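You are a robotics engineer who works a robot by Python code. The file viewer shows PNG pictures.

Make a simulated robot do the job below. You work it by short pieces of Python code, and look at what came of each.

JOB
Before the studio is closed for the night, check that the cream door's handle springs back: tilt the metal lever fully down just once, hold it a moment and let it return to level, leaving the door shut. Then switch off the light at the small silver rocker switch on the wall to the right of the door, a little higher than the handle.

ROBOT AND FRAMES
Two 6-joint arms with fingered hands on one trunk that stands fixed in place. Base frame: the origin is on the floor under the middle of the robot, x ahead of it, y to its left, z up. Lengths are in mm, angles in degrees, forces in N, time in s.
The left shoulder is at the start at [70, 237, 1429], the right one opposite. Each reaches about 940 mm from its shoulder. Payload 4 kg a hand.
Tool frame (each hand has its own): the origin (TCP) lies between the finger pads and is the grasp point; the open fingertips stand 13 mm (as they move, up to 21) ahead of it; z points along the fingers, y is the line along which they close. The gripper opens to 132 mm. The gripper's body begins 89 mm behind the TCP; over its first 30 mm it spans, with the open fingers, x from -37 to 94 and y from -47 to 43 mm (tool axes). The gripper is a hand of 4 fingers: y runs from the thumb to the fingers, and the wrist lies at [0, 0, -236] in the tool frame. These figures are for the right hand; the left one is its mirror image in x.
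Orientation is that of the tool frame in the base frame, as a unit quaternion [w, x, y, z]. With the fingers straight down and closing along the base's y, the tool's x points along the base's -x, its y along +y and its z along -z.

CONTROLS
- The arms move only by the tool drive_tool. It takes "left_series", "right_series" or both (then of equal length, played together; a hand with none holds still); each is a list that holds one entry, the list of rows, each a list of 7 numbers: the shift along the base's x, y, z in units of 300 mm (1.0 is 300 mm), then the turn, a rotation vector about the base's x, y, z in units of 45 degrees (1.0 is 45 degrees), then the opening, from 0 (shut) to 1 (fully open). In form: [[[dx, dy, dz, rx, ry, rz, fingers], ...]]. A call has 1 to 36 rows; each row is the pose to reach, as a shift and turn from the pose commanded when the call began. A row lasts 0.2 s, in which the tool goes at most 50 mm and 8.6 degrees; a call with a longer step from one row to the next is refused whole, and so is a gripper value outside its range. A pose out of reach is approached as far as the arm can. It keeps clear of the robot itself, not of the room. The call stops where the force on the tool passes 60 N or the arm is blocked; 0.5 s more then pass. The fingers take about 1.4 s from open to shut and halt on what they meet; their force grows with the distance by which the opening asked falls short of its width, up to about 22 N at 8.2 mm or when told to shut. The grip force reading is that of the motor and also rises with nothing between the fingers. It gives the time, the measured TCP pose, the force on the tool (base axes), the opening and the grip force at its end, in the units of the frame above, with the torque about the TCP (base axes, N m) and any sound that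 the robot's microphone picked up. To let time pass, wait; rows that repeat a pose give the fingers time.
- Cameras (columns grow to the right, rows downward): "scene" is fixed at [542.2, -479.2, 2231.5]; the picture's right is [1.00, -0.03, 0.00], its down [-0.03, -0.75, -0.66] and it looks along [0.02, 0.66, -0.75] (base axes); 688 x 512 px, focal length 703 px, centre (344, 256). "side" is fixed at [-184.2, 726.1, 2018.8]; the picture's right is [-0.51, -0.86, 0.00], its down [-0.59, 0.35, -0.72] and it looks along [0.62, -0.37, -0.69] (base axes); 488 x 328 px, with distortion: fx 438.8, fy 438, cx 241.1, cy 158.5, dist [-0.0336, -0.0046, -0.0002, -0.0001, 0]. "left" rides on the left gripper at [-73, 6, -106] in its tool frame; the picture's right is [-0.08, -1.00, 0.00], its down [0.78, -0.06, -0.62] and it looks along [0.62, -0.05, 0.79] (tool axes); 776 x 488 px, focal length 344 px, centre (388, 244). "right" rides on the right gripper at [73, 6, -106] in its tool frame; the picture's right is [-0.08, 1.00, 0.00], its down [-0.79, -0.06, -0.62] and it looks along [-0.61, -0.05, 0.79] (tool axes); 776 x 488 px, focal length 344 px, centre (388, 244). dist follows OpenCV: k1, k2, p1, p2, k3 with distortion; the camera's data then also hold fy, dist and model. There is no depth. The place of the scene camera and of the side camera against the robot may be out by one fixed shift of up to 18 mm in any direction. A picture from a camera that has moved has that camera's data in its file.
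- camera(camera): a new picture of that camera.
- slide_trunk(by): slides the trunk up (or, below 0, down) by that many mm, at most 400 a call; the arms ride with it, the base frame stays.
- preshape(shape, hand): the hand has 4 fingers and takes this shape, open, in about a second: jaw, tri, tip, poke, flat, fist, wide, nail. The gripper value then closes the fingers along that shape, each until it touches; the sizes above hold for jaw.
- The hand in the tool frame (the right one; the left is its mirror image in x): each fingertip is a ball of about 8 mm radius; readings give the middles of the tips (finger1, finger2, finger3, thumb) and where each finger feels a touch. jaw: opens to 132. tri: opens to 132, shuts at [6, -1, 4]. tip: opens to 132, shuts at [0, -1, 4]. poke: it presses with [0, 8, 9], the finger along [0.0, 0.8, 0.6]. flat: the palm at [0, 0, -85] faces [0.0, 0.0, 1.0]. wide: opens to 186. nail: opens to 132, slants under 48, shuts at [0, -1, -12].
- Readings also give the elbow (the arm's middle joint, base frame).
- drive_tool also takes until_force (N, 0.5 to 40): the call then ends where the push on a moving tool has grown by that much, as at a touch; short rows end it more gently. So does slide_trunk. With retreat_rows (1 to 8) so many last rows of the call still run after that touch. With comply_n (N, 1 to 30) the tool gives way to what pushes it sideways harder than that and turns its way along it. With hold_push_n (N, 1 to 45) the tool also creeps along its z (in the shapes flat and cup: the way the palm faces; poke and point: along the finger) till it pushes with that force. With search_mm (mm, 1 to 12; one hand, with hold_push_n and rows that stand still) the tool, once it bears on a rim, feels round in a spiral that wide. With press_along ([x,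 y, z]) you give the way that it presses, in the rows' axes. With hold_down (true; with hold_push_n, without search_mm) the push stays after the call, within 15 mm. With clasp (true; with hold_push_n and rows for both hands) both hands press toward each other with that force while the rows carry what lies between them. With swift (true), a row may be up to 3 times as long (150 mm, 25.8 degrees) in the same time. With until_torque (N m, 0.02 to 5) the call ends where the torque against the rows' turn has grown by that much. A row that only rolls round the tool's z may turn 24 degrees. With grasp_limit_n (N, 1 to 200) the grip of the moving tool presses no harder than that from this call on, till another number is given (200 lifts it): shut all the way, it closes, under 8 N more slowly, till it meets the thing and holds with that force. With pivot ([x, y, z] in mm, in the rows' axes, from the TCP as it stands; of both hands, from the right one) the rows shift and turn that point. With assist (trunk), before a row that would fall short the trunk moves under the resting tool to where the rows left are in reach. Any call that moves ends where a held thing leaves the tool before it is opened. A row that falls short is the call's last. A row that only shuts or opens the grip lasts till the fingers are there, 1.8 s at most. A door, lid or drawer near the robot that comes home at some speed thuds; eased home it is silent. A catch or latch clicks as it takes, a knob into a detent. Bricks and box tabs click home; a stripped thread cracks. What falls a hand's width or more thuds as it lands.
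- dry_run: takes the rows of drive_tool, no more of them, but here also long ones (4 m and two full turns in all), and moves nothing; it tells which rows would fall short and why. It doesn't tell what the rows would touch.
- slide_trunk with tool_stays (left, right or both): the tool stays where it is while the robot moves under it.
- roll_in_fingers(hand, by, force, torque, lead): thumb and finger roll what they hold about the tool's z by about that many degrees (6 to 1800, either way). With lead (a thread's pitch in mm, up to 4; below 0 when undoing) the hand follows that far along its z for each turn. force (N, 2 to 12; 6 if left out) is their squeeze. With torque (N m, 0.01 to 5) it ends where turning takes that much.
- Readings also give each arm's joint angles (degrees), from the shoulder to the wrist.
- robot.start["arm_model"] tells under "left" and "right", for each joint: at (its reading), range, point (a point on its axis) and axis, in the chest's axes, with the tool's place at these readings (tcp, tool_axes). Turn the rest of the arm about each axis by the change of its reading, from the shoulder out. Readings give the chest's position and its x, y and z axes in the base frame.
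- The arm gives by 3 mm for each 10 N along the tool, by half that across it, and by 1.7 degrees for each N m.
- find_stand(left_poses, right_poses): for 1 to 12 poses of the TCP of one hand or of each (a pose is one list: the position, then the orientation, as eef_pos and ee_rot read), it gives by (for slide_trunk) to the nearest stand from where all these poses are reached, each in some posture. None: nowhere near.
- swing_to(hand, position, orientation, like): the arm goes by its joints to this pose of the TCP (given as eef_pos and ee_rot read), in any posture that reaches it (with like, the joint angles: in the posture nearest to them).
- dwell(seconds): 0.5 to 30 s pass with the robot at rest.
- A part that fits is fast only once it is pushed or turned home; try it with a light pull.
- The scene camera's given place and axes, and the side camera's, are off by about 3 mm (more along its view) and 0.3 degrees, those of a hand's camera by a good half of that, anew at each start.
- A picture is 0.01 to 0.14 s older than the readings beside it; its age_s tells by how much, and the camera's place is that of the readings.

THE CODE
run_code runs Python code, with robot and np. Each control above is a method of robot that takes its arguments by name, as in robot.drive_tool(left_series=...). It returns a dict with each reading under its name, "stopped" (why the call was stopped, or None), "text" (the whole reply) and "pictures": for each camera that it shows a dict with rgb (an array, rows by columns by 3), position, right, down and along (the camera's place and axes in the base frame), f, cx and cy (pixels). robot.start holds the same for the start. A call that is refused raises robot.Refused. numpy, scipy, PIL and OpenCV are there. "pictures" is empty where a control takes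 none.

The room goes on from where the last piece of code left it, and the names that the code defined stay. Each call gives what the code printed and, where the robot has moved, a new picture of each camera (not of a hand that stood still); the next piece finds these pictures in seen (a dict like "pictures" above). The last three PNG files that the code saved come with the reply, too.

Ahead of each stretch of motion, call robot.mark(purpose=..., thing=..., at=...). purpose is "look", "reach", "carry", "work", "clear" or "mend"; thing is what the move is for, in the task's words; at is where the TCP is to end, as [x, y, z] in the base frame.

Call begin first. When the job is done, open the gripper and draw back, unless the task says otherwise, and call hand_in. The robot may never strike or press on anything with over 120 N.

Request:
begin()

```text
The code runs in /workdir/runs/start0.
clock: 0.0
left_eef_pos: [699.7, 236.0, 1110.9]
left_ee_rot: [0.0, 0.0, 1.0, 0.0]
left_contact_force: [0.6, 0.7, 0.7]
left_wrist_torque: [-0.03, 0.0, 0.0]
left_width: 131.9
left_finger_force: 0.1
left_shape: jaw
left_fingertips: [[-23.6, 74.6, 5.6], [-0.3, 73.7, 5.2], [23.2, 73.7, 4.7], [0.0, -75.8, 4.3]]
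left_joint angles: [52.8, 0.0, 0.0, 61.3, 0.0, -114.1, 90.0]
left_elbow: [374.3, 238.5, 1237.5]
right_eef_pos: [699.5, -235.4, 1110.9]
right_ee_rot: [0.0, -0.001, 1.0, 0.0]
right_contact_force: [-0.4, -0.6, -0.4]
right_wrist_torque: [0.04, 0.01, -0.02]
right_width: 132.0
right_finger_force: 0.1
right_shape: jaw
right_fingertips: [[22.9, 74.2, 4.2], [-0.5, 73.3, 5.3], [-22.8, 74.3, 5.1], [0.1, -75.9, 3.4]]
right_joint angles: [52.7, 0.0, 0.0, 61.4, 0.0, -114.2, -90.0]
right_elbow: [372.4, -235.3, 1236.1]
trunk travel left (down, up): [-911.0, 29.0]
chest position: [-0.4, 0.7, 1428.2]
chest axes: [[1.0, 0.0, -0.0004], [0.0, 1.0, 0.0], [0.0004, 0.0, 1.0]]
at 0 s; pictures: scene, right, left, side
```

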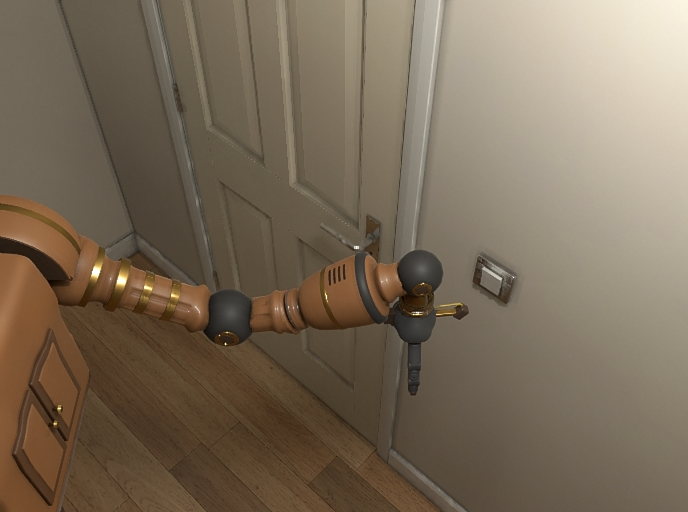

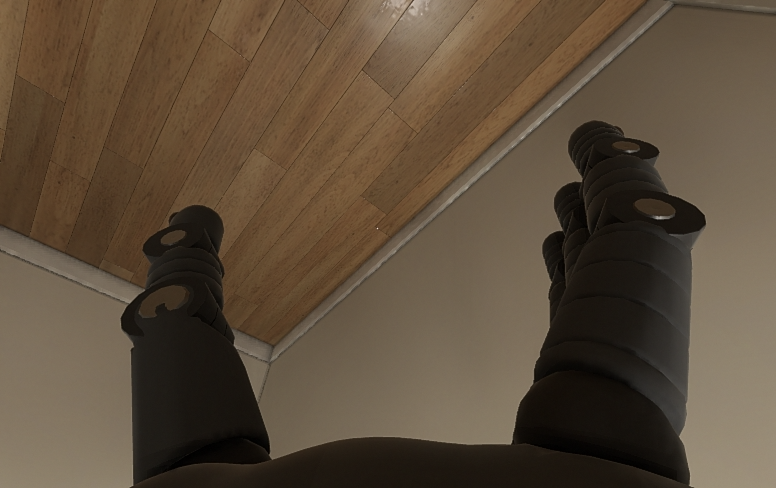

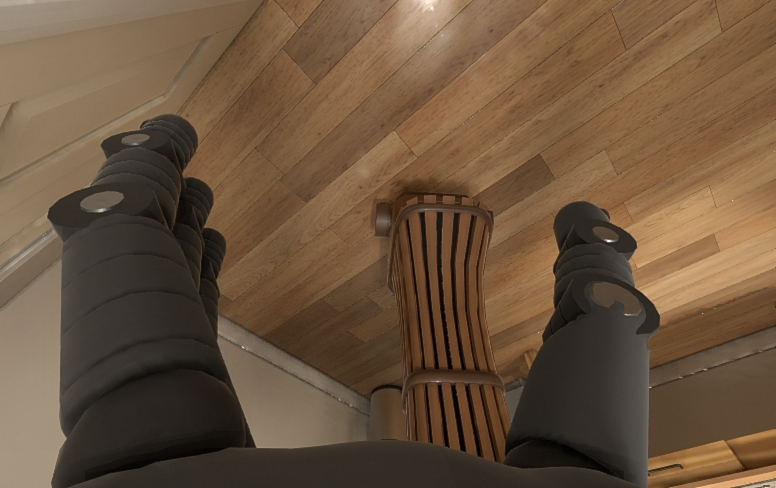

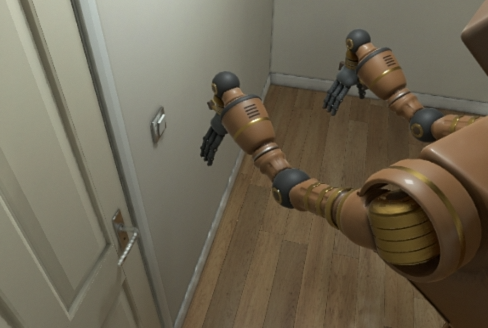

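```python
from PIL import Image
import json
S=robot.start
print(S.keys())
P=S['pictures']
for k,v in P.items():
    print(k,{a:(b if a!='rgb' else b.shape) for a,b in v.items()})
print(S['arm_model'])
def crop(p,box,s,name):
    im=Image.fromarray(np.asarray(p['rgb']).astype(np.uint8)).crop(box)
    im=im.resize((im.width*s,im.height*s),Image.BICUBIC); im.save(name)
crop(P['scene'],(305,195,405,275),10,'a.png')
crop(P['scene'],(460,240,530,315),12,'b.png')
crop(P['side'],(90,90,190,280),6,'c.png')
```

```text
dict_keys(['stopped', 'text', 'clock', 'left_eef_pos', 'left_ee_rot', 'left_contact_force', 'left_wrist_torque', 'left_width', 'left_finger_force', 'left_shape', 'left_fingertips', 'left_joint angles', 'left_elbow', 'right_eef_pos', 'right_ee_rot', 'right_contact_force', 'right_wrist_torque', 'right_width', 'right_finger_force', 'right_shape', 'right_fingertips', 'right_joint angles', 'right_elbow', 'trunk travel left (down, up)', 'chest position', 'chest axes', 'pictures', 'arm_model'])
scene {'position': array([ 542.2, -479.2, 2231.5]), 'right': array([ 0.9994, -0.0341,  0.    ]), 'down': array([-0.0256, -0.7508, -0.66  ]), 'along': array([ 0.0225,  0.6596, -0.7513]), 'f': 703.4, 'cx': 344.0, 'cy': 256.0, 'age_s': 0.032, 'rgb': (512, 688, 3)}
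right {'position': array([ 626.4, -232.1, 1218.4]), 'right': array([ 7.890e-02,  9.969e-01, -1.000e-04]), 'down': array([ 0.7852, -0.0621,  0.6162]), 'along': array([ 0.6142, -0.0486, -0.7877]), 'f': 344.4, 'cx': 388.0, 'cy': 244.0, 'age_s': 0.022, 'rgb': (488, 776, 3)}
left {'position': array([ 773.7,  240.9, 1216.4]), 'right': array([ 7.670e-02, -9.971e-01,  9.000e-04]), 'down': array([-0.7855, -0.0599,  0.616 ]), 'along': array([-0.6142, -0.0479, -0.7877]), 'f': 344.4, 'cx': 388.0, 'cy': 244.0, 'age_s': 0.038, 'rgb': (488, 776, 3)}
side {'position': array([-184.2,  726.1, 2018.8]), 'right': array([-0.5116, -0.8592,  0.    ]), 'down': array([-0.5925,  0.3529, -0.7241]), 'along': array([ 0.6222, -0.3705, -0.6896]), 'f': 438.8, 'cx': 241.1, 'cy': 158.5, 'fy': 438.0, 'dist': array([-0.0336, -0.0046, -0.0002, -0.0001,  0.    ]), 'model': 'radial', 'age_s': 0.039, 'rgb': (328, 488, 3)}
{'left': {'at': [52.76, 0.0, 0.0, 61.29, -0.01, -114.05, 89.99], 'range': [[-66.0, 170.0], [-23.0, 147.0], [0.0, 0.0], [2.0, 144.0], [-164.0, 164.0], [-115.0, 115.0], [-172.0, 172.0]], 'point': [[69.4, 163.7, 0.3], [69.4, 236.7, 0.3], [155.1, 236.7, -64.7], [373.8, 236.7, -191.6], [486.3, 236.7, -175.5], [698.4, 236.7, -80.7], [698.4, 236.7, -135.7]], 'axis': [[0.0, -1.0, 0.0], [0.6048, 0.0, 0.7964], [0.0, 0.0, 0.0], [0.0, -1.0, 0.0], [-0.913, 0.0, -0.408], [0.0001, -1.0, -0.0001], [-0.0004, -0.0001, 1.0]], 'slides': [False, False, False, False, False, False, False], 'tcp': [698.5, 236.7, -317.1], 'tool_axes': [[-1.0, 0.0, -0.0004], [0.0, 1.0, 0.0001], [0.0004, 0.0001, -1.0]]}, 'right': {'at': [52.73, 0.0, 0.0, 61.44, 0.0, -114.16, -90.0], 'range': [[-66.0, 170.0], [-23.0, 147.0], [0.0, 0.0], [2.0, 144.0], [-164.0, 164.0], [-115.0, 115.0], [-172.0, 172.0]], 'point': [[69.4, -163.8, 0.3], [69.4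, -236.8, 0.3], [155.0, -236.8, -64.8], [373.6, -236.8, -191.8], [486.2, -236.8, -175.5], [698.1, -236.8, -80.3], [698.1, -236.8, -135.3]], 'axis': [[0.0, -1.0, 0.0], [-0.6053, 0.0, -0.796], [0.0, 0.0, 0.0], [0.0, -1.0, 0.0], [0.9122, 0.0, 0.4097], [0.0, -1.0, 0.0], [0.0004, 0.0, -1.0]], 'slides': [False, False, False, False, False, False, False], 'tcp': [698.2, -236.8, -316.7], 'tool_axes': [[-1.0, 0.0001, -0.0004], [0.0001, 1.0, 0.0], [0.0004, 0.0, -1.0]]}}
at 0 s; pictures: a.png, b.png, c.png
```

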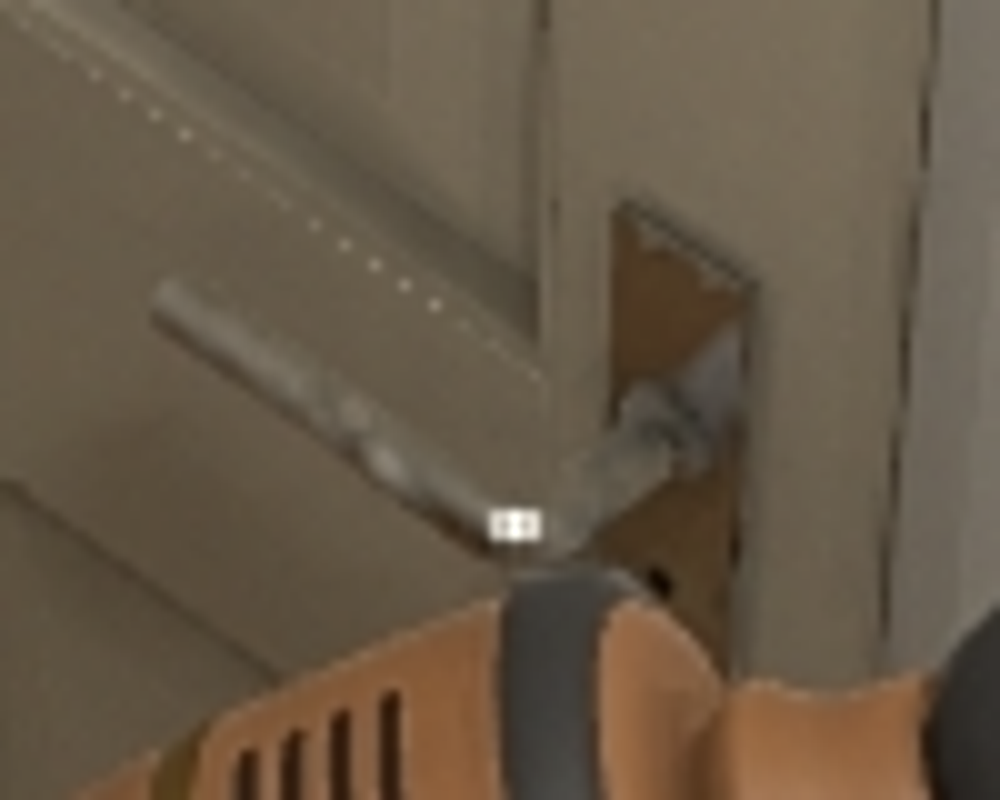

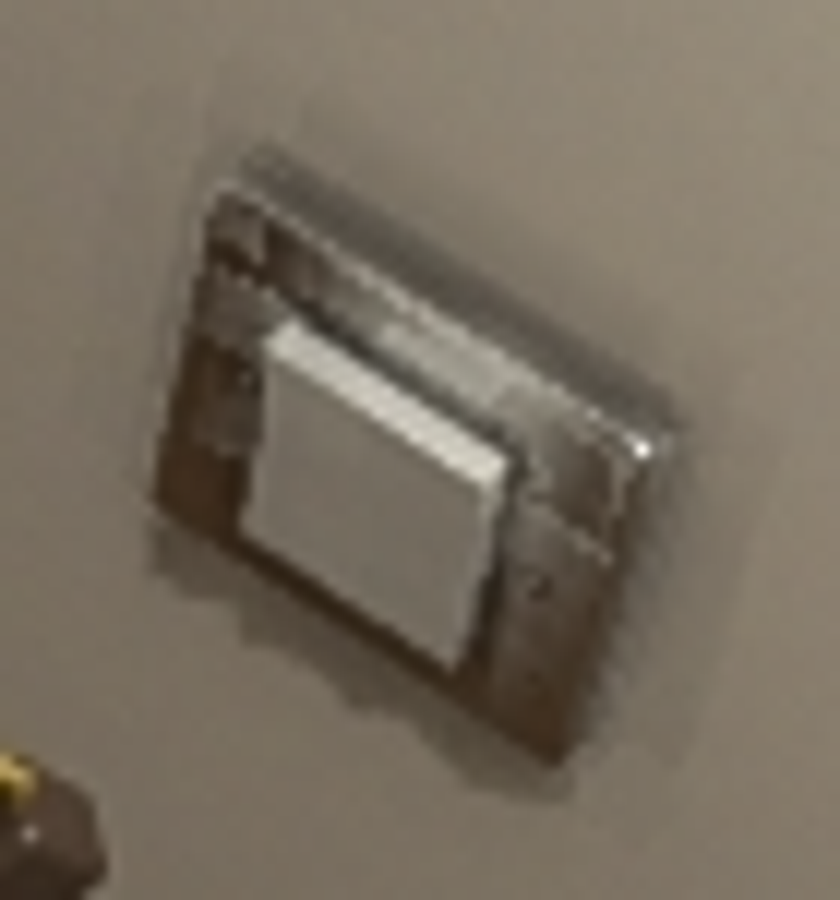

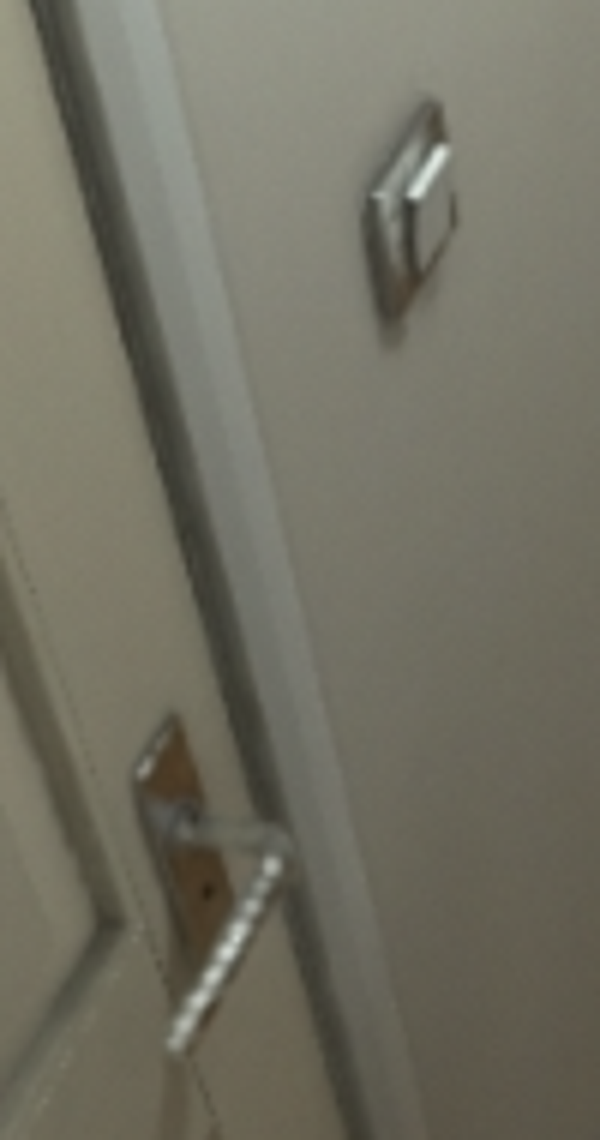

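```python
import cv2
from scipy.spatial.transform import Rotation as Rot
np.set_printoptions(precision=1,suppress=True)
def ray(p,uv):
    u,v=uv
    if 'dist' in p:
        K=np.array([[p['f'],0,p['cx']],[0,p['fy'],p['cy']],[0,0,1.]])
        x,y=cv2.undistortPoints(np.array([[[u,v]]],float),K,np.array(p['dist'],float))[0,0]
    else:
        x,y=(u-p['cx'])/p['f'],(v-p['cy'])/p['f']
    d=x*np.array(p['right'])+y*np.array(p['down'])+np.array(p['along'])
    return np.array(p['position'],float),d/np.linalg.norm(d)
def tri(*obs):
    A=np.zeros((3,3));b=np.zeros(3);rs=[]
    for p,uv in obs:
        o,d=ray(p,uv);M=np.eye(3)-np.outer(d,d);A+=M;b+=M@o;rs.append((o,M))
    X=np.linalg.solve(A,b)
    return X,[round(float(np.linalg.norm(M@(X-o))),1) for o,M in rs]
def proj(p,X):
    d=np.array(X,float)-p['position']
    x,y,z=d@p['right'],d@p['down'],d@p['along']
    x/=z;y/=z
    if 'dist' in p:
        r2=x*x+y*y;k=1+p['dist'][0]*r2+p['dist'][1]*r2*r2
        return np.array([p['cx']+p['f']*x*k,p['cy']+p['fy']*y*k])
    return np.array([p['cx']+p['f']*x,p['cy']+p['f']*y])
def onplane(p,uv,p0,n):
    o,d=ray(p,uv);return o+d*((np.array(p0)-o)@n)/(d@n)
pts={'tip':((321.5,225),(119.2,264.7)),'elbow':((358.5,248.5),(136.7,230.3)),'base':((372.5,237.5),(119.7,227)),
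'plTL':((367,215.5),(113,219.7)),'plTR':((380.2,223.5),(119.2,209.2)),
'rTL':((482.7,268.7),(159.2,123)),'rTR':((501.2,280.4),(164.5,114.7)),'rBL':((480.2,284.2),(160.8,135.3)),'rBR':((497.9,295.7),(166.2,126.3)),
'sTL':((460+222/12,240+187/12),(90+375/6,90+197/6)),'sTR':((460+645/12,240+448/12),(90+435/6,90+102/6)),'sBL':((460+155/12,240+505/12),(90+395/6,90+322/6)),'keyhole':((305+65.8,195+58.3),(90+208/6,90+890/6))}
X={}
for k,(a,b) in pts.items():
    X[k],e=tri((P['scene'],a),(P['side'],b));print(k,X[k],e)
# floor line of wall
for uv in [(388,462),(440,510),(376,445),(300,388),(215,322)]:
    print(uv,onplane(P['scene'],uv,[0,0,0],np.array([0,0,1.])))
for uv in [(265,0),(180,115)]:
    print(uv,onplane(P['left'],uv,[0,0,0],np.array([0,0,1.])))
crop(P['scene'],(100,0,560,512),2,'a.png')
crop(P['side'],(0,0,488,328),3,'b.png')
```

```text
tip [ 527.3  675.6 1028. ] [1.4, 1.4]
elbow [ 610.4  595.7 1029.1] [2.6, 2.6]
base [ 645.8  632.1 1027.2] [1.2, 1.2]
plTL [ 631.4  645.5 1085.6] [2.5, 2.5]
plTR [ 659.3  618.8 1085.3] [3.2, 3.2]
rTL [ 845.1  406.5 1172.6] [1.4, 1.4]
rTR [ 876.   375.7 1172. ] [1.7, 1.7]
rBL [ 847.3  407.5 1122.1] [1.9, 1.9]
rBR [ 877.4  375.5 1124. ] [1.8, 1.8]
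sTL [ 838.5  428.8 1186.9] [1.1, 1.1]
sTR [ 897.3  371.2 1186.4] [1.4, 1.4]
sBL [ 839.2  429.9 1102.7] [1.1, 1.1]
keyhole [642.9 628.9 975. ] [1.5, 1.5]
(388, 462) [725.3 554.6   0. ]
(440, 510) [879.7 386.3   0. ]
(376, 445) [689.  617.3   0. ]
(300, 388) [427.9 848.8   0. ]
(215, 322) [  94.4 1154.6    0. ]
(265, 0) [689.2 589.2   0. ]
(180, 115) [336.4 929.4   0. ]
at 0 s; pictures: a.png, b.png
```

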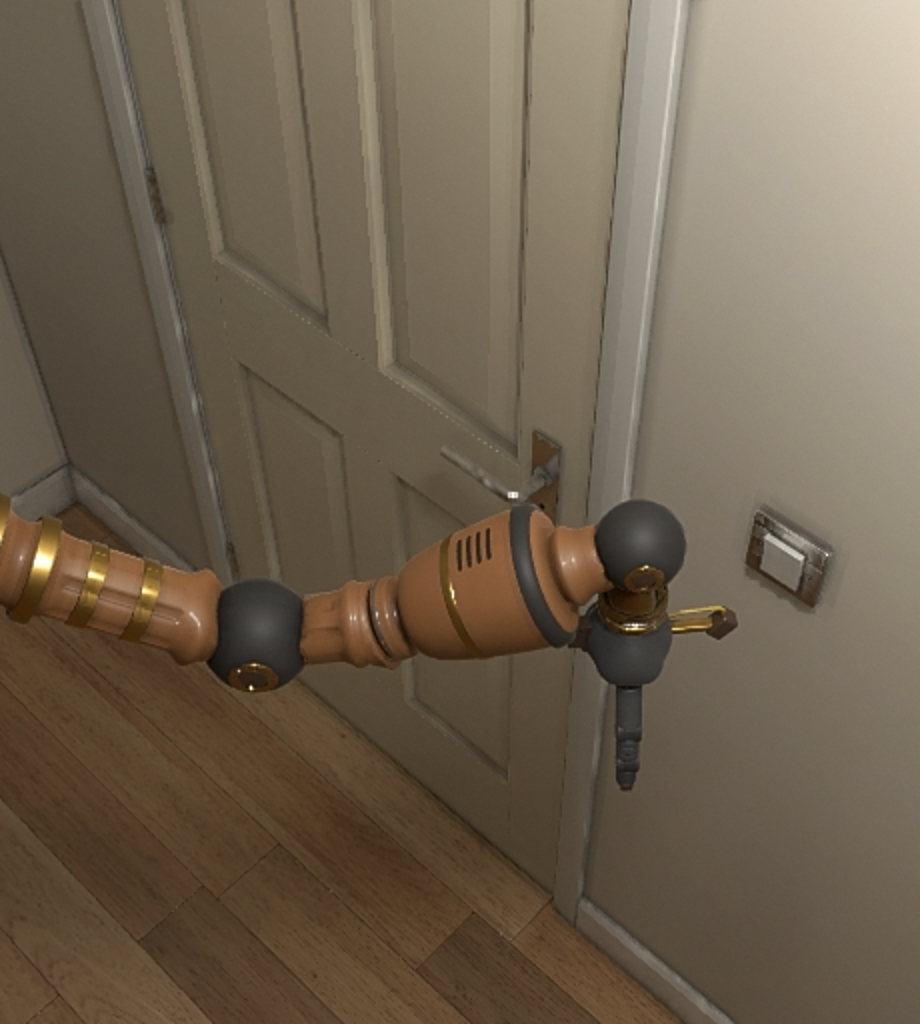

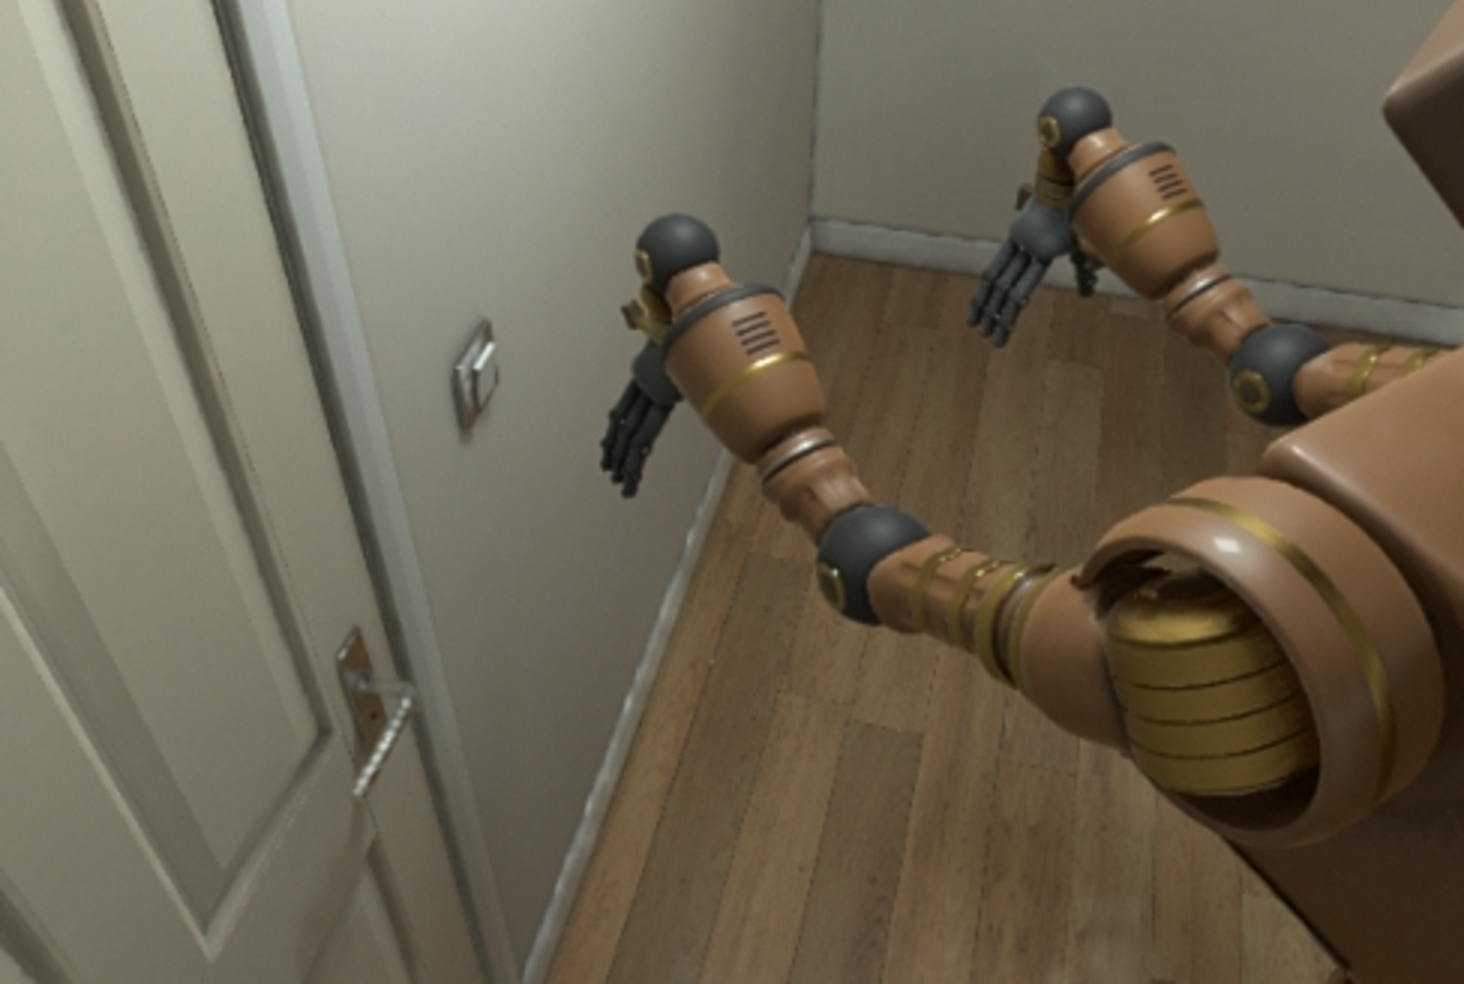

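```python
from PIL import ImageDraw
def RQ(q): return Rot.from_quat([q[1],q[2],q[3],q[0]])
def QR(R): q=R.as_quat(); return [q[3],q[0],q[1],q[2]]
def overlay(p,pts,box,s,name):
    im=Image.fromarray(np.asarray(p['rgb']).astype(np.uint8)).crop(box)
    im=im.resize((im.width*s,im.height*s),Image.BICUBIC); d=ImageDraw.Draw(im)
    for Xp in pts:
        uv=(proj(p,Xp)-box[:2])*s
        d.ellipse([uv[0]-3,uv[1]-3,uv[0]+3,uv[1]+3],outline=(255,0,0))
    im.save(name)
def tips(r,h='left'):
    return np.array(r[h+'_eef_pos'])+RQ(r[h+'_ee_rot']).apply(np.array(r[h+'_fingertips']))
wr=np.array(S['left_eef_pos'])+np.array([0,0,236])
L=list(tips(S))+[wr,np.array(S['left_elbow']),P['left']['position']]
overlay(P['scene'],L,(380,235,490,405),6,'a.png')
overlay(P['side'],L+list(tips(S,'right'))+[np.array(S['right_eef_pos'])+[0,0,236],np.array(S['right_elbow'])],(185,20,445,220),5,'b.png')
w1,e=tri((P['scene'],(420.5,272)),(P['side'],(226,85)));print('wrist',w1,wr,e)
w1,e=tri((P['scene'],(229,317)),(P['side'],(291,188)));print('elbow',w1,S['left_elbow'],e)

AM=S['arm_model']['left']
def fk(q,chest=np.array(S['chest position'])):
    R=np.eye(3);t=np.zeros(3);pp=[]
    for i in range(7):
        a=np.array(AM['axis'][i]);p=np.array(AM['point'][i])
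        pp.append(R@p+t+chest)
        if np.linalg.norm(a)<.5: continue
        Ri=Rot.from_rotvec(a/np.linalg.norm(a)*np.radians(q[i]-AM['at'][i])).as_matrix()
        t=R@(p-Ri@p)+t;R=R@Ri
    return R@np.array(AM['tcp'])+t+chest,R@np.array(AM['tool_axes']).T,pp
from scipy.optimize import least_squares
def ik(p,R,q0):
    idx=[0,1,3,4,5,6]
    def f(x):
        q=np.zeros(7);q[idx]=x;a,b,_=fk(q)
        return np.r_[a-p,300*Rot.from_matrix(b@R.as_matrix().T).as_rotvec()]
    s=least_squares(f,np.array(q0)[idx]);q=np.zeros(7);q[idx]=s.x;return q,np.linalg.norm(s.fun)
ang=np.radians(-44);u=np.array([np.cos(ang),np.sin(ang),0]);n=np.array([-np.sin(ang),np.cos(ang),0]);up=np.array([0,0,1.])
W=np.array([u,n,up])
for k in X: print(k,W@X[k])
Rg=Rot.from_matrix(np.array([-u,up,n]).T)
G=X['elbow']-u*75
pre=G-n*90
def path(p0,R0,p1,R1,N,ease=True):
    rv=(R1*R0.inv()).as_rotvec();out=[]
    for i in range(1,N+1):
        s=i/N
        if ease: s=0.5*s+0.5*(s*s*(3-2*s))
        out.append((p0+(p1-p0)*s,Rot.from_rotvec(rv*s)*R0))
    return out
def rows(poses,p0,R0,g):
    g=np.broadcast_to(g,len(poses))
    return [[[*map(float,(p-p0)/300),*map(float,np.degrees((R*R0.inv()).as_rotvec())/45),float(gi)] for (p,R),gi in zip(poses,g)]]
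p0=np.array(S['left_eef_pos']);R0=RQ(S['left_ee_rot'])
ps=path(p0,R0,pre,Rg,16)
q=S['left_joint angles']
ps2=ps+path(pre,Rg,G,Rg,3)
for a in range(10,61,10):
    Ra=Rot.from_rotvec(-n*np.radians(a));ps2.append((X['elbow']+Ra.apply(G-X['elbow']),Ra*Rg))
for p,R in ps2:
    q,e=ik(p,R,q);print(p,q,round(e,1),fk(q)[2][3])
print(robot.dry_run(left_series=rows(ps2,p0,R0,0.5))['text'])
```

```text
wrist [ 690.9  254.4 1348.9] [ 699.7  236.  1346.9] [2.3, 2.3]
elbow [ 367.4  257.1 1240.3] [374.3, 238.5, 1237.5] [0.9, 0.9]
tip [ -90.   852.3 1028. ]
elbow [  25.2  852.5 1029.1]
base [  25.5  903.3 1027.2]
plTL [   5.8  903.  1085.6]
plTR [  44.4  903.1 1085.3]
rTL [ 325.5  879.4 1172.6]
rTR [ 369.2  878.8 1172. ]
rBL [ 326.5  881.7 1122.1]
rBR [ 370.3  879.6 1124. ]
sTL [ 305.3  890.9 1186.9]
sTR [ 387.6  890.3 1186.4]
sBL [ 305.   892.2 1102.7]
keyhole [ 25.6 898.9 975. ]
[ 692.1  248.8 1107.9] [  50.4   -0.2    0.    65.2   -3.5 -114.3   87.3] 0.0 [ 365.2  236.4 1224.2]
[ 682.4  265.1 1104. ] [  47.    -0.2    0.    70.6   -7.9 -114.4   83.7] 0.0 [ 352.8  236.5 1207.3]
[ 670.9  284.6 1099.5] [  43.1   -0.1    0.    76.5  -12.8 -113.7   79.4] 0.0 [ 336.8  236.9 1188.2]
[ 657.9  306.5 1094.3] [  38.6    0.1    0.    82.6  -18.  -111.9   74.7] 0.0 [ 317.1  238.2 1167.8]
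[ 643.7  330.5 1088.6] [  33.5    0.6    0.    88.7  -22.9 -108.8   70.2] 0.0 [ 293.2  241.  1147.1]
[ 628.5  356.  1082.6] [  28.     1.4    0.    94.4  -27.1 -104.4   66.2] 0.0 [ 265.   246.4 1126.9]
[ 612.8  382.5 1076.4] [ 22.1   2.9   0.   99.5 -30.4 -98.7  63.4] 0.0 [ 232.7  255.4 1108.6]
[ 596.8  409.5 1070. ] [ 15.9   5.1   0.  103.7 -32.9 -92.   62. ] 0.0 [ 196.9  269.1 1093.6]
[ 580.8  436.6 1063.6] [  9.6   8.1   0.  106.7 -34.9 -84.7  62.5] 0.0 [ 158.9  287.9 1083.8]
[ 565.   463.1 1057.4] [  3.4  11.8   0.  108.5 -37.  -77.2  65. ] 0.0 [ 121.1  310.9 1080.1]
[ 549.9  488.6 1051.4] [ -2.4  16.    0.  108.8 -40.1 -70.   69.4] 0.0 [  86.   336.2 1082.9]
[ 535.7  512.6 1045.7] [ -7.5  20.1   0.  107.9 -44.6 -63.6  75.7] 0.0 [  56.3  360.8 1090.7]
[ 522.7  534.5 1040.5] [-11.7  23.8   0.  105.9 -50.5 -58.4  83.2] 0.0 [  33.4  382.3 1101.1]
[ 511.2  553.9 1036. ] [-14.9  26.9   0.  103.3 -57.3 -54.6  91.2] 0.0 [  17.2  399.4 1111.4]
[ 501.5  570.3 1032.1] [-17.1  29.1   0.  100.3 -64.2 -52.2  98.9] 0.0 [   6.8  411.9 1120. ]
[ 493.9  583.1 1029.1] [-18.5  30.7   0.   97.6 -70.2 -51.  105.4] 0.0 [   0.8  420.4 1126.3]
[ 512.4  602.3 1029.1] [-15.2  32.    0.   93.6 -69.2 -49.1 106.1] 0.0 [  19.4  427.2 1126.8]
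[ 537.9  628.6 1029.1] [-10.3  33.2   0.   87.5 -68.8 -45.9 107.3] 0.0 [  46.1  433.5 1127.7]
[ 556.4  647.8 1029.1] [ -6.5  33.7   0.   82.6 -69.3 -43.3 108.5] 0.0 [  66.5  436.3 1128.6]
[ 557.2  647.  1016.1] [ -5.6  32.3   0.   80.  -72.6 -42.4 120.9] 0.0 [  70.9  428.9 1123.8]
[ 559.7  644.7 1003.5] [ -4.3  30.7   0.   77.2 -76.  -41.7 133.3] 0.0 [  77.   420.5 1118.8]
[563.6 640.8 991.6] [ -2.9  29.1   0.   74.4 -79.4 -41.1 145.5] 0.0 [  84.5  411.6 1114. ]
[569.  635.6 980.9] [ -1.3  27.4   0.   71.6 -82.7 -40.6 157.5] 0.0 [  93.2  402.4 1109.7]
[575.7 629.2 971.7] [  0.4  25.8   0.   69.  -85.8 -40.3 169.2] 0.0 [ 102.8  393.2 1105.9]
[583.4 621.8 964.2] [  2.2  24.2   0.   66.5 -88.6 -40.2 180.6] 0.0 [ 112.8  384.2 1102.9]
left hand would fall short: row 25 (row 25: joint 6 at its end (1 is at the shoulder); short by 8.0 mm and 5.0 degrees; another posture of the arm reaches the last pose; with assist the robot looks for a place from which the rows are in reach)
left fingertips at the last pose, as now bent (base frame): [[548.0, 663.0, 1021.0], [540.0, 671.0, 1001.0], [532.0, 679.0, 982.0], [633.0, 580.0, 926.0]]
at 0 s; pictures: scene, side, a.png, b.png
```

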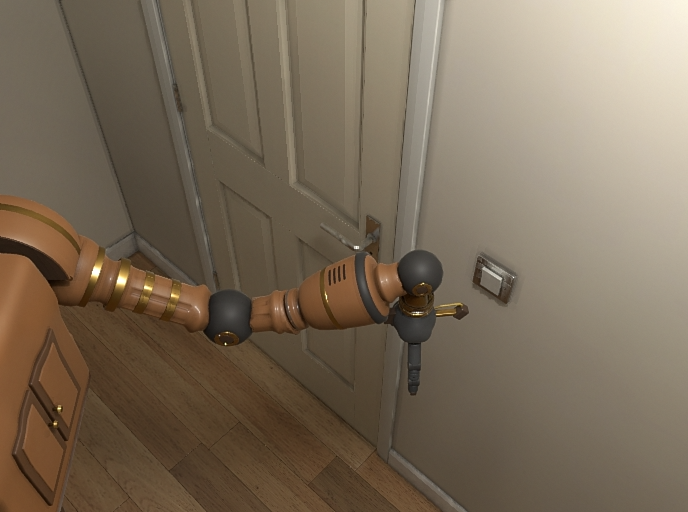

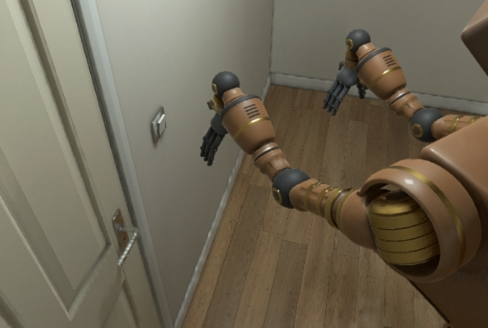

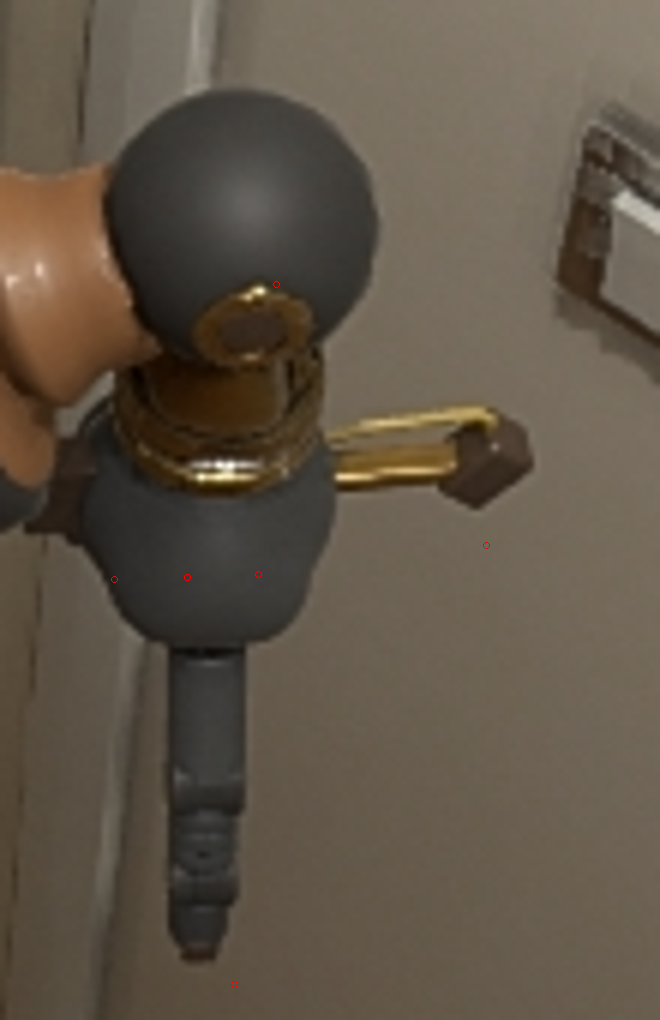

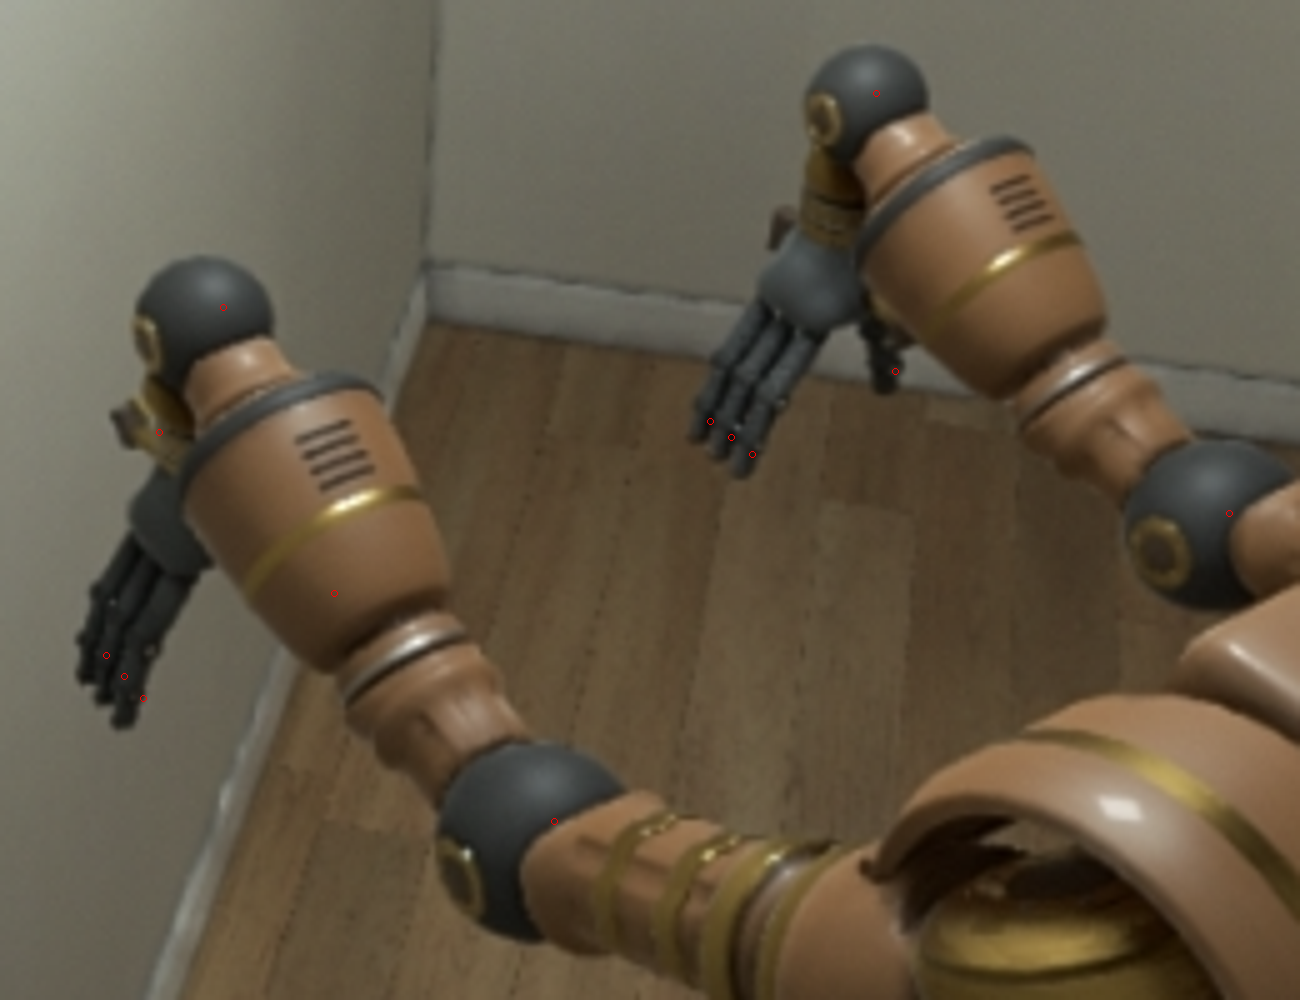

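```python
off=np.array([7.5,-16.5,-2.])
Xc={k:v+off for k,v in X.items()}
for k in Xc: print(k,W@Xc[k])
E=Xc['elbow'].copy();E[2]=1026.5
for pitch in (0,8,15,25):
  for yaw in (0,-5,5):
    Rp=Rot.from_rotvec(up*np.radians(yaw))*Rot.from_rotvec(-u*np.radians(pitch))*Rg
    G=E-u*78;q=[-6.5,33.7,0,82.6,-69.3,-43.3,108.5];o=[]
    for a in (0,20,40,50,60):
        Ra=Rot.from_rotvec(-n*np.radians(a));q,e=ik(E+Ra.apply(G-E),Ra*Rp,q);o.append(q[6])
    print(pitch,yaw,Rp.apply([0,0,1.])*100,np.array(o),q)
```

```text
tip [ -73.1  845.7 1026. ]
elbow [  42.1  845.9 1027.1]
base [  42.3  896.6 1025.2]
plTL [  22.6  896.3 1083.6]
plTR [  61.3  896.4 1083.3]
rTL [ 342.4  872.8 1170.6]
rTR [ 386.   872.1 1170. ]
rBL [ 343.3  875.  1120.1]
rBR [ 387.1  872.9 1122. ]
sTL [ 322.1  884.3 1184.9]
sTR [ 404.5  883.6 1184.4]
sBL [ 321.9  885.5 1100.7]
keyhole [ 42.5 892.3 973. ]
0 0 [69.5 71.9 -0. ] [107.1 132.3 156.9 168.9 180.4] [  3.2  22.1   0.   65.6 -90.5 -40.7 180.4]
0 -5 [75.5 65.6 -0. ] [111.5 140.2 167.4 180.1 192. ] [   3.9   22.     0.    61.2 -102.7  -41.4  192. ]
0 5 [62.9 77.7  0. ] [103.8 125.9 147.8 158.6 169.4] [  3.1  22.2   0.   69.3 -78.8 -41.4 169.4]
8 0 [ 68.8  71.2 -13.9] [ 93.4 119.5 147.7 162.6 177.6] [ -0.8  26.2   0.   70.9 -83.8 -32.8 177.6]
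8 -5 [ 74.7  65.  -13.9] [ 96.3 126.6 159.3 175.6 191.2] [ -0.3  25.9   0.   66.8 -98.9 -33.1 191.2]
8 5 [ 62.3  77.  -13.9] [ 91.4 114.2 138.5 151.4 164.8] [ -0.8  26.4   0.   74.3 -69.6 -34.3 164.8]
15 0 [ 67.1  69.5 -25.9] [ 83.5 109.  138.9 156.4 175.6] [ -3.6  30.    0.   74.  -77.8 -26.  175.6]
15 -5 [ 72.9  63.4 -25.9] [ 85.2 114.4 150.8 171.5 192.2] [ -3.1  29.6   0.   70.1 -96.5 -26.  192.2]
15 5 [ 60.8  75.1 -25.9] [ 82.4 105.  130.2 144.6 160.7] [ -3.6  30.5   0.   77.3 -60.9 -28.  160.7]
25 0 [ 63.   65.2 -42.3] [ 72.6  95.9 124.3 145.  174.1] [ -6.6  35.8   0.   76.2 -70.2 -16.  174.1]
25 -5 [ 68.4  59.5 -42.3] [ 72.8  98.4 134.8 164.3 199.4] [ -6.1  35.1   0.   72.6 -98.5 -16.1 199.4]
25 5 [ 57.   70.4 -42.3] [ 72.6  94.1 117.8 132.9 153.4] [ -6.6  36.4   0.   79.2 -46.5 -18.8 153.4]
at 0 s; pictures: none, as the robot has not moved
```

```python
Rp=Rot.from_rotvec(up*np.radians(2))*Rot.from_rotvec(-u*np.radians(6))*Rg
G=E-u*78
pre=G-Rp.apply([0,0,75.])
ps=path(p0,R0,pre,Rp,16)
g=np.linspace(1,0.5,17)[1:]
rr=rows(ps,p0,R0,g)
print(robot.dry_run(left_series=rr)['text'])
robot.mark(purpose='reach',thing="the door's metal lever",at=[float(v) for v in pre])
r=robot.drive_tool(left_series=rr)
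cp,cR=pre.copy(),Rp
print(r['text'])
```

```text
every row is in reach
left fingertips at the last pose, as now bent (base frame): [[537.0, 573.0, 1108.0], [520.0, 588.0, 1108.0], [502.0, 604.0, 1108.0], [508.0, 576.0, 959.0]]
clock: 3.7
left_eef_pos: [509.7, 579.0, 1033.6]
left_ee_rot: [0.242, 0.268, 0.694, 0.623]
left_contact_force: [0.7, 0.4, 0.3]
left_wrist_torque: [0.01, -0.02, 0.01]
left_width: 67.3
left_finger_force: 1.2
left_shape: jaw
left_fingertips: [[-23.7, 41.0, 4.4], [0.5, 40.8, 5.8], [22.3, 40.8, 4.8], [-1.0, -44.2, 4.1]]
left_joint angles: [-15.9, 31.1, 0.0, 100.8, -57.2, -53.0, 93.6]
left_elbow: [15.1, 422.4, 1124.0]
right_eef_pos: [699.0, -235.4, 1111.1]
right_ee_rot: [0.0, -0.001, 1.0, 0.0]
right_contact_force: [0.7, 0.4, 0.3]
right_wrist_torque: [0.01, -0.04, 0.0]
right_width: 132.0
right_finger_force: 0.1
right_shape: jaw
right_fingertips: [[22.9, 74.2, 4.2], [-0.5, 73.3, 5.3], [-22.8, 74.3, 5.1], [0.1, -75.9, 3.4]]
right_joint angles: [52.7, 0.0, 0.0, 61.4, 0.0, -114.2, -90.0]
right_elbow: [372.4, -235.3, 1236.1]
left joints allow a turn about the tool's z of: [260.0, -80.0]
trunk travel left (down, up): [-911.0, 29.0]
chest position: [-0.8, 1.1, 1428.2]
chest axes: [[1.0, 0.0, -0.0001], [0.0, 1.0, -0.0003], [0.0001, 0.0003, 1.0]]
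at 4 s; pictures: scene, left, side
```

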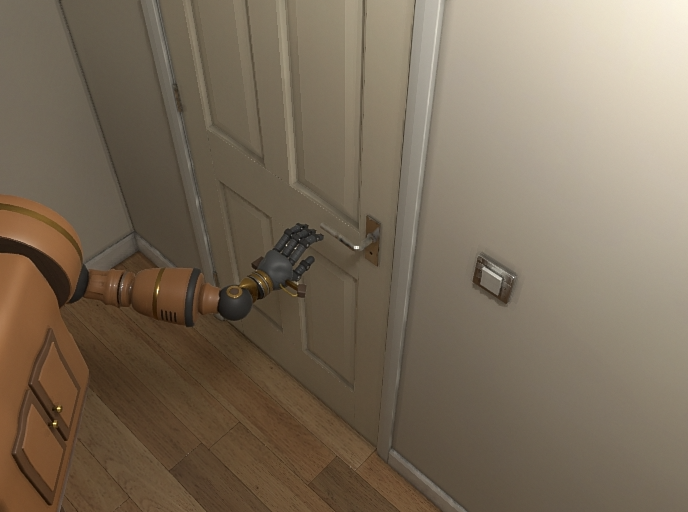

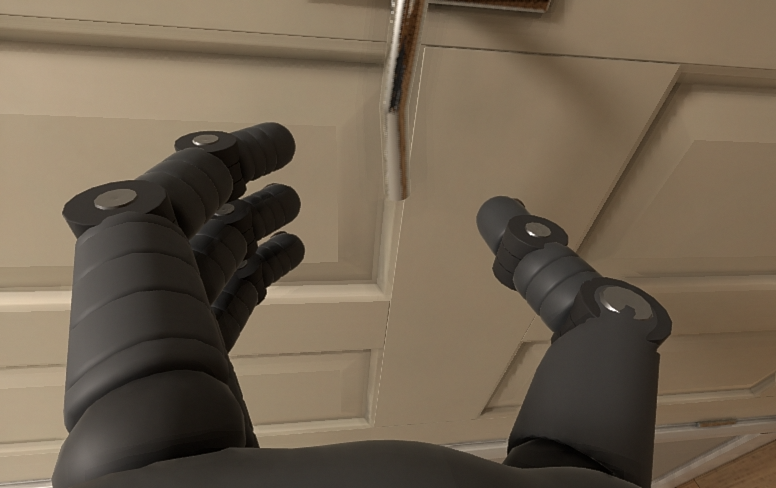

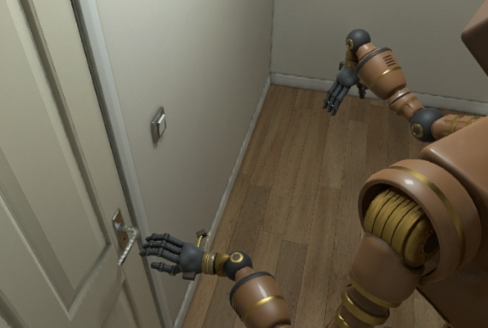

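```python
A1=dict(seen)
pl=A1['left']
def shifted(p,o): 
    q=dict(p);q['position']=np.array(p['position'])+o;return q
sc=shifted(A1['scene'],off);sd=shifted(A1['side'],off)
L=list(tips(r))+[Xc['tip'],Xc['elbow'],Xc['base']]
overlay(pl,L+[Xc['tip']+u*s for s in (20,40,60,80)],(220,0,600,280),3,'a.png')
overlay(sc,L,(270,205,400,290),9,'b.png')
overlay(sd,L,(100,195,210,290),10,'c.png')
print(W@pl['position'])
```

```text
[  41.7  668.7 1050.1]
at 4 s; pictures: a.png, b.png, c.png
```

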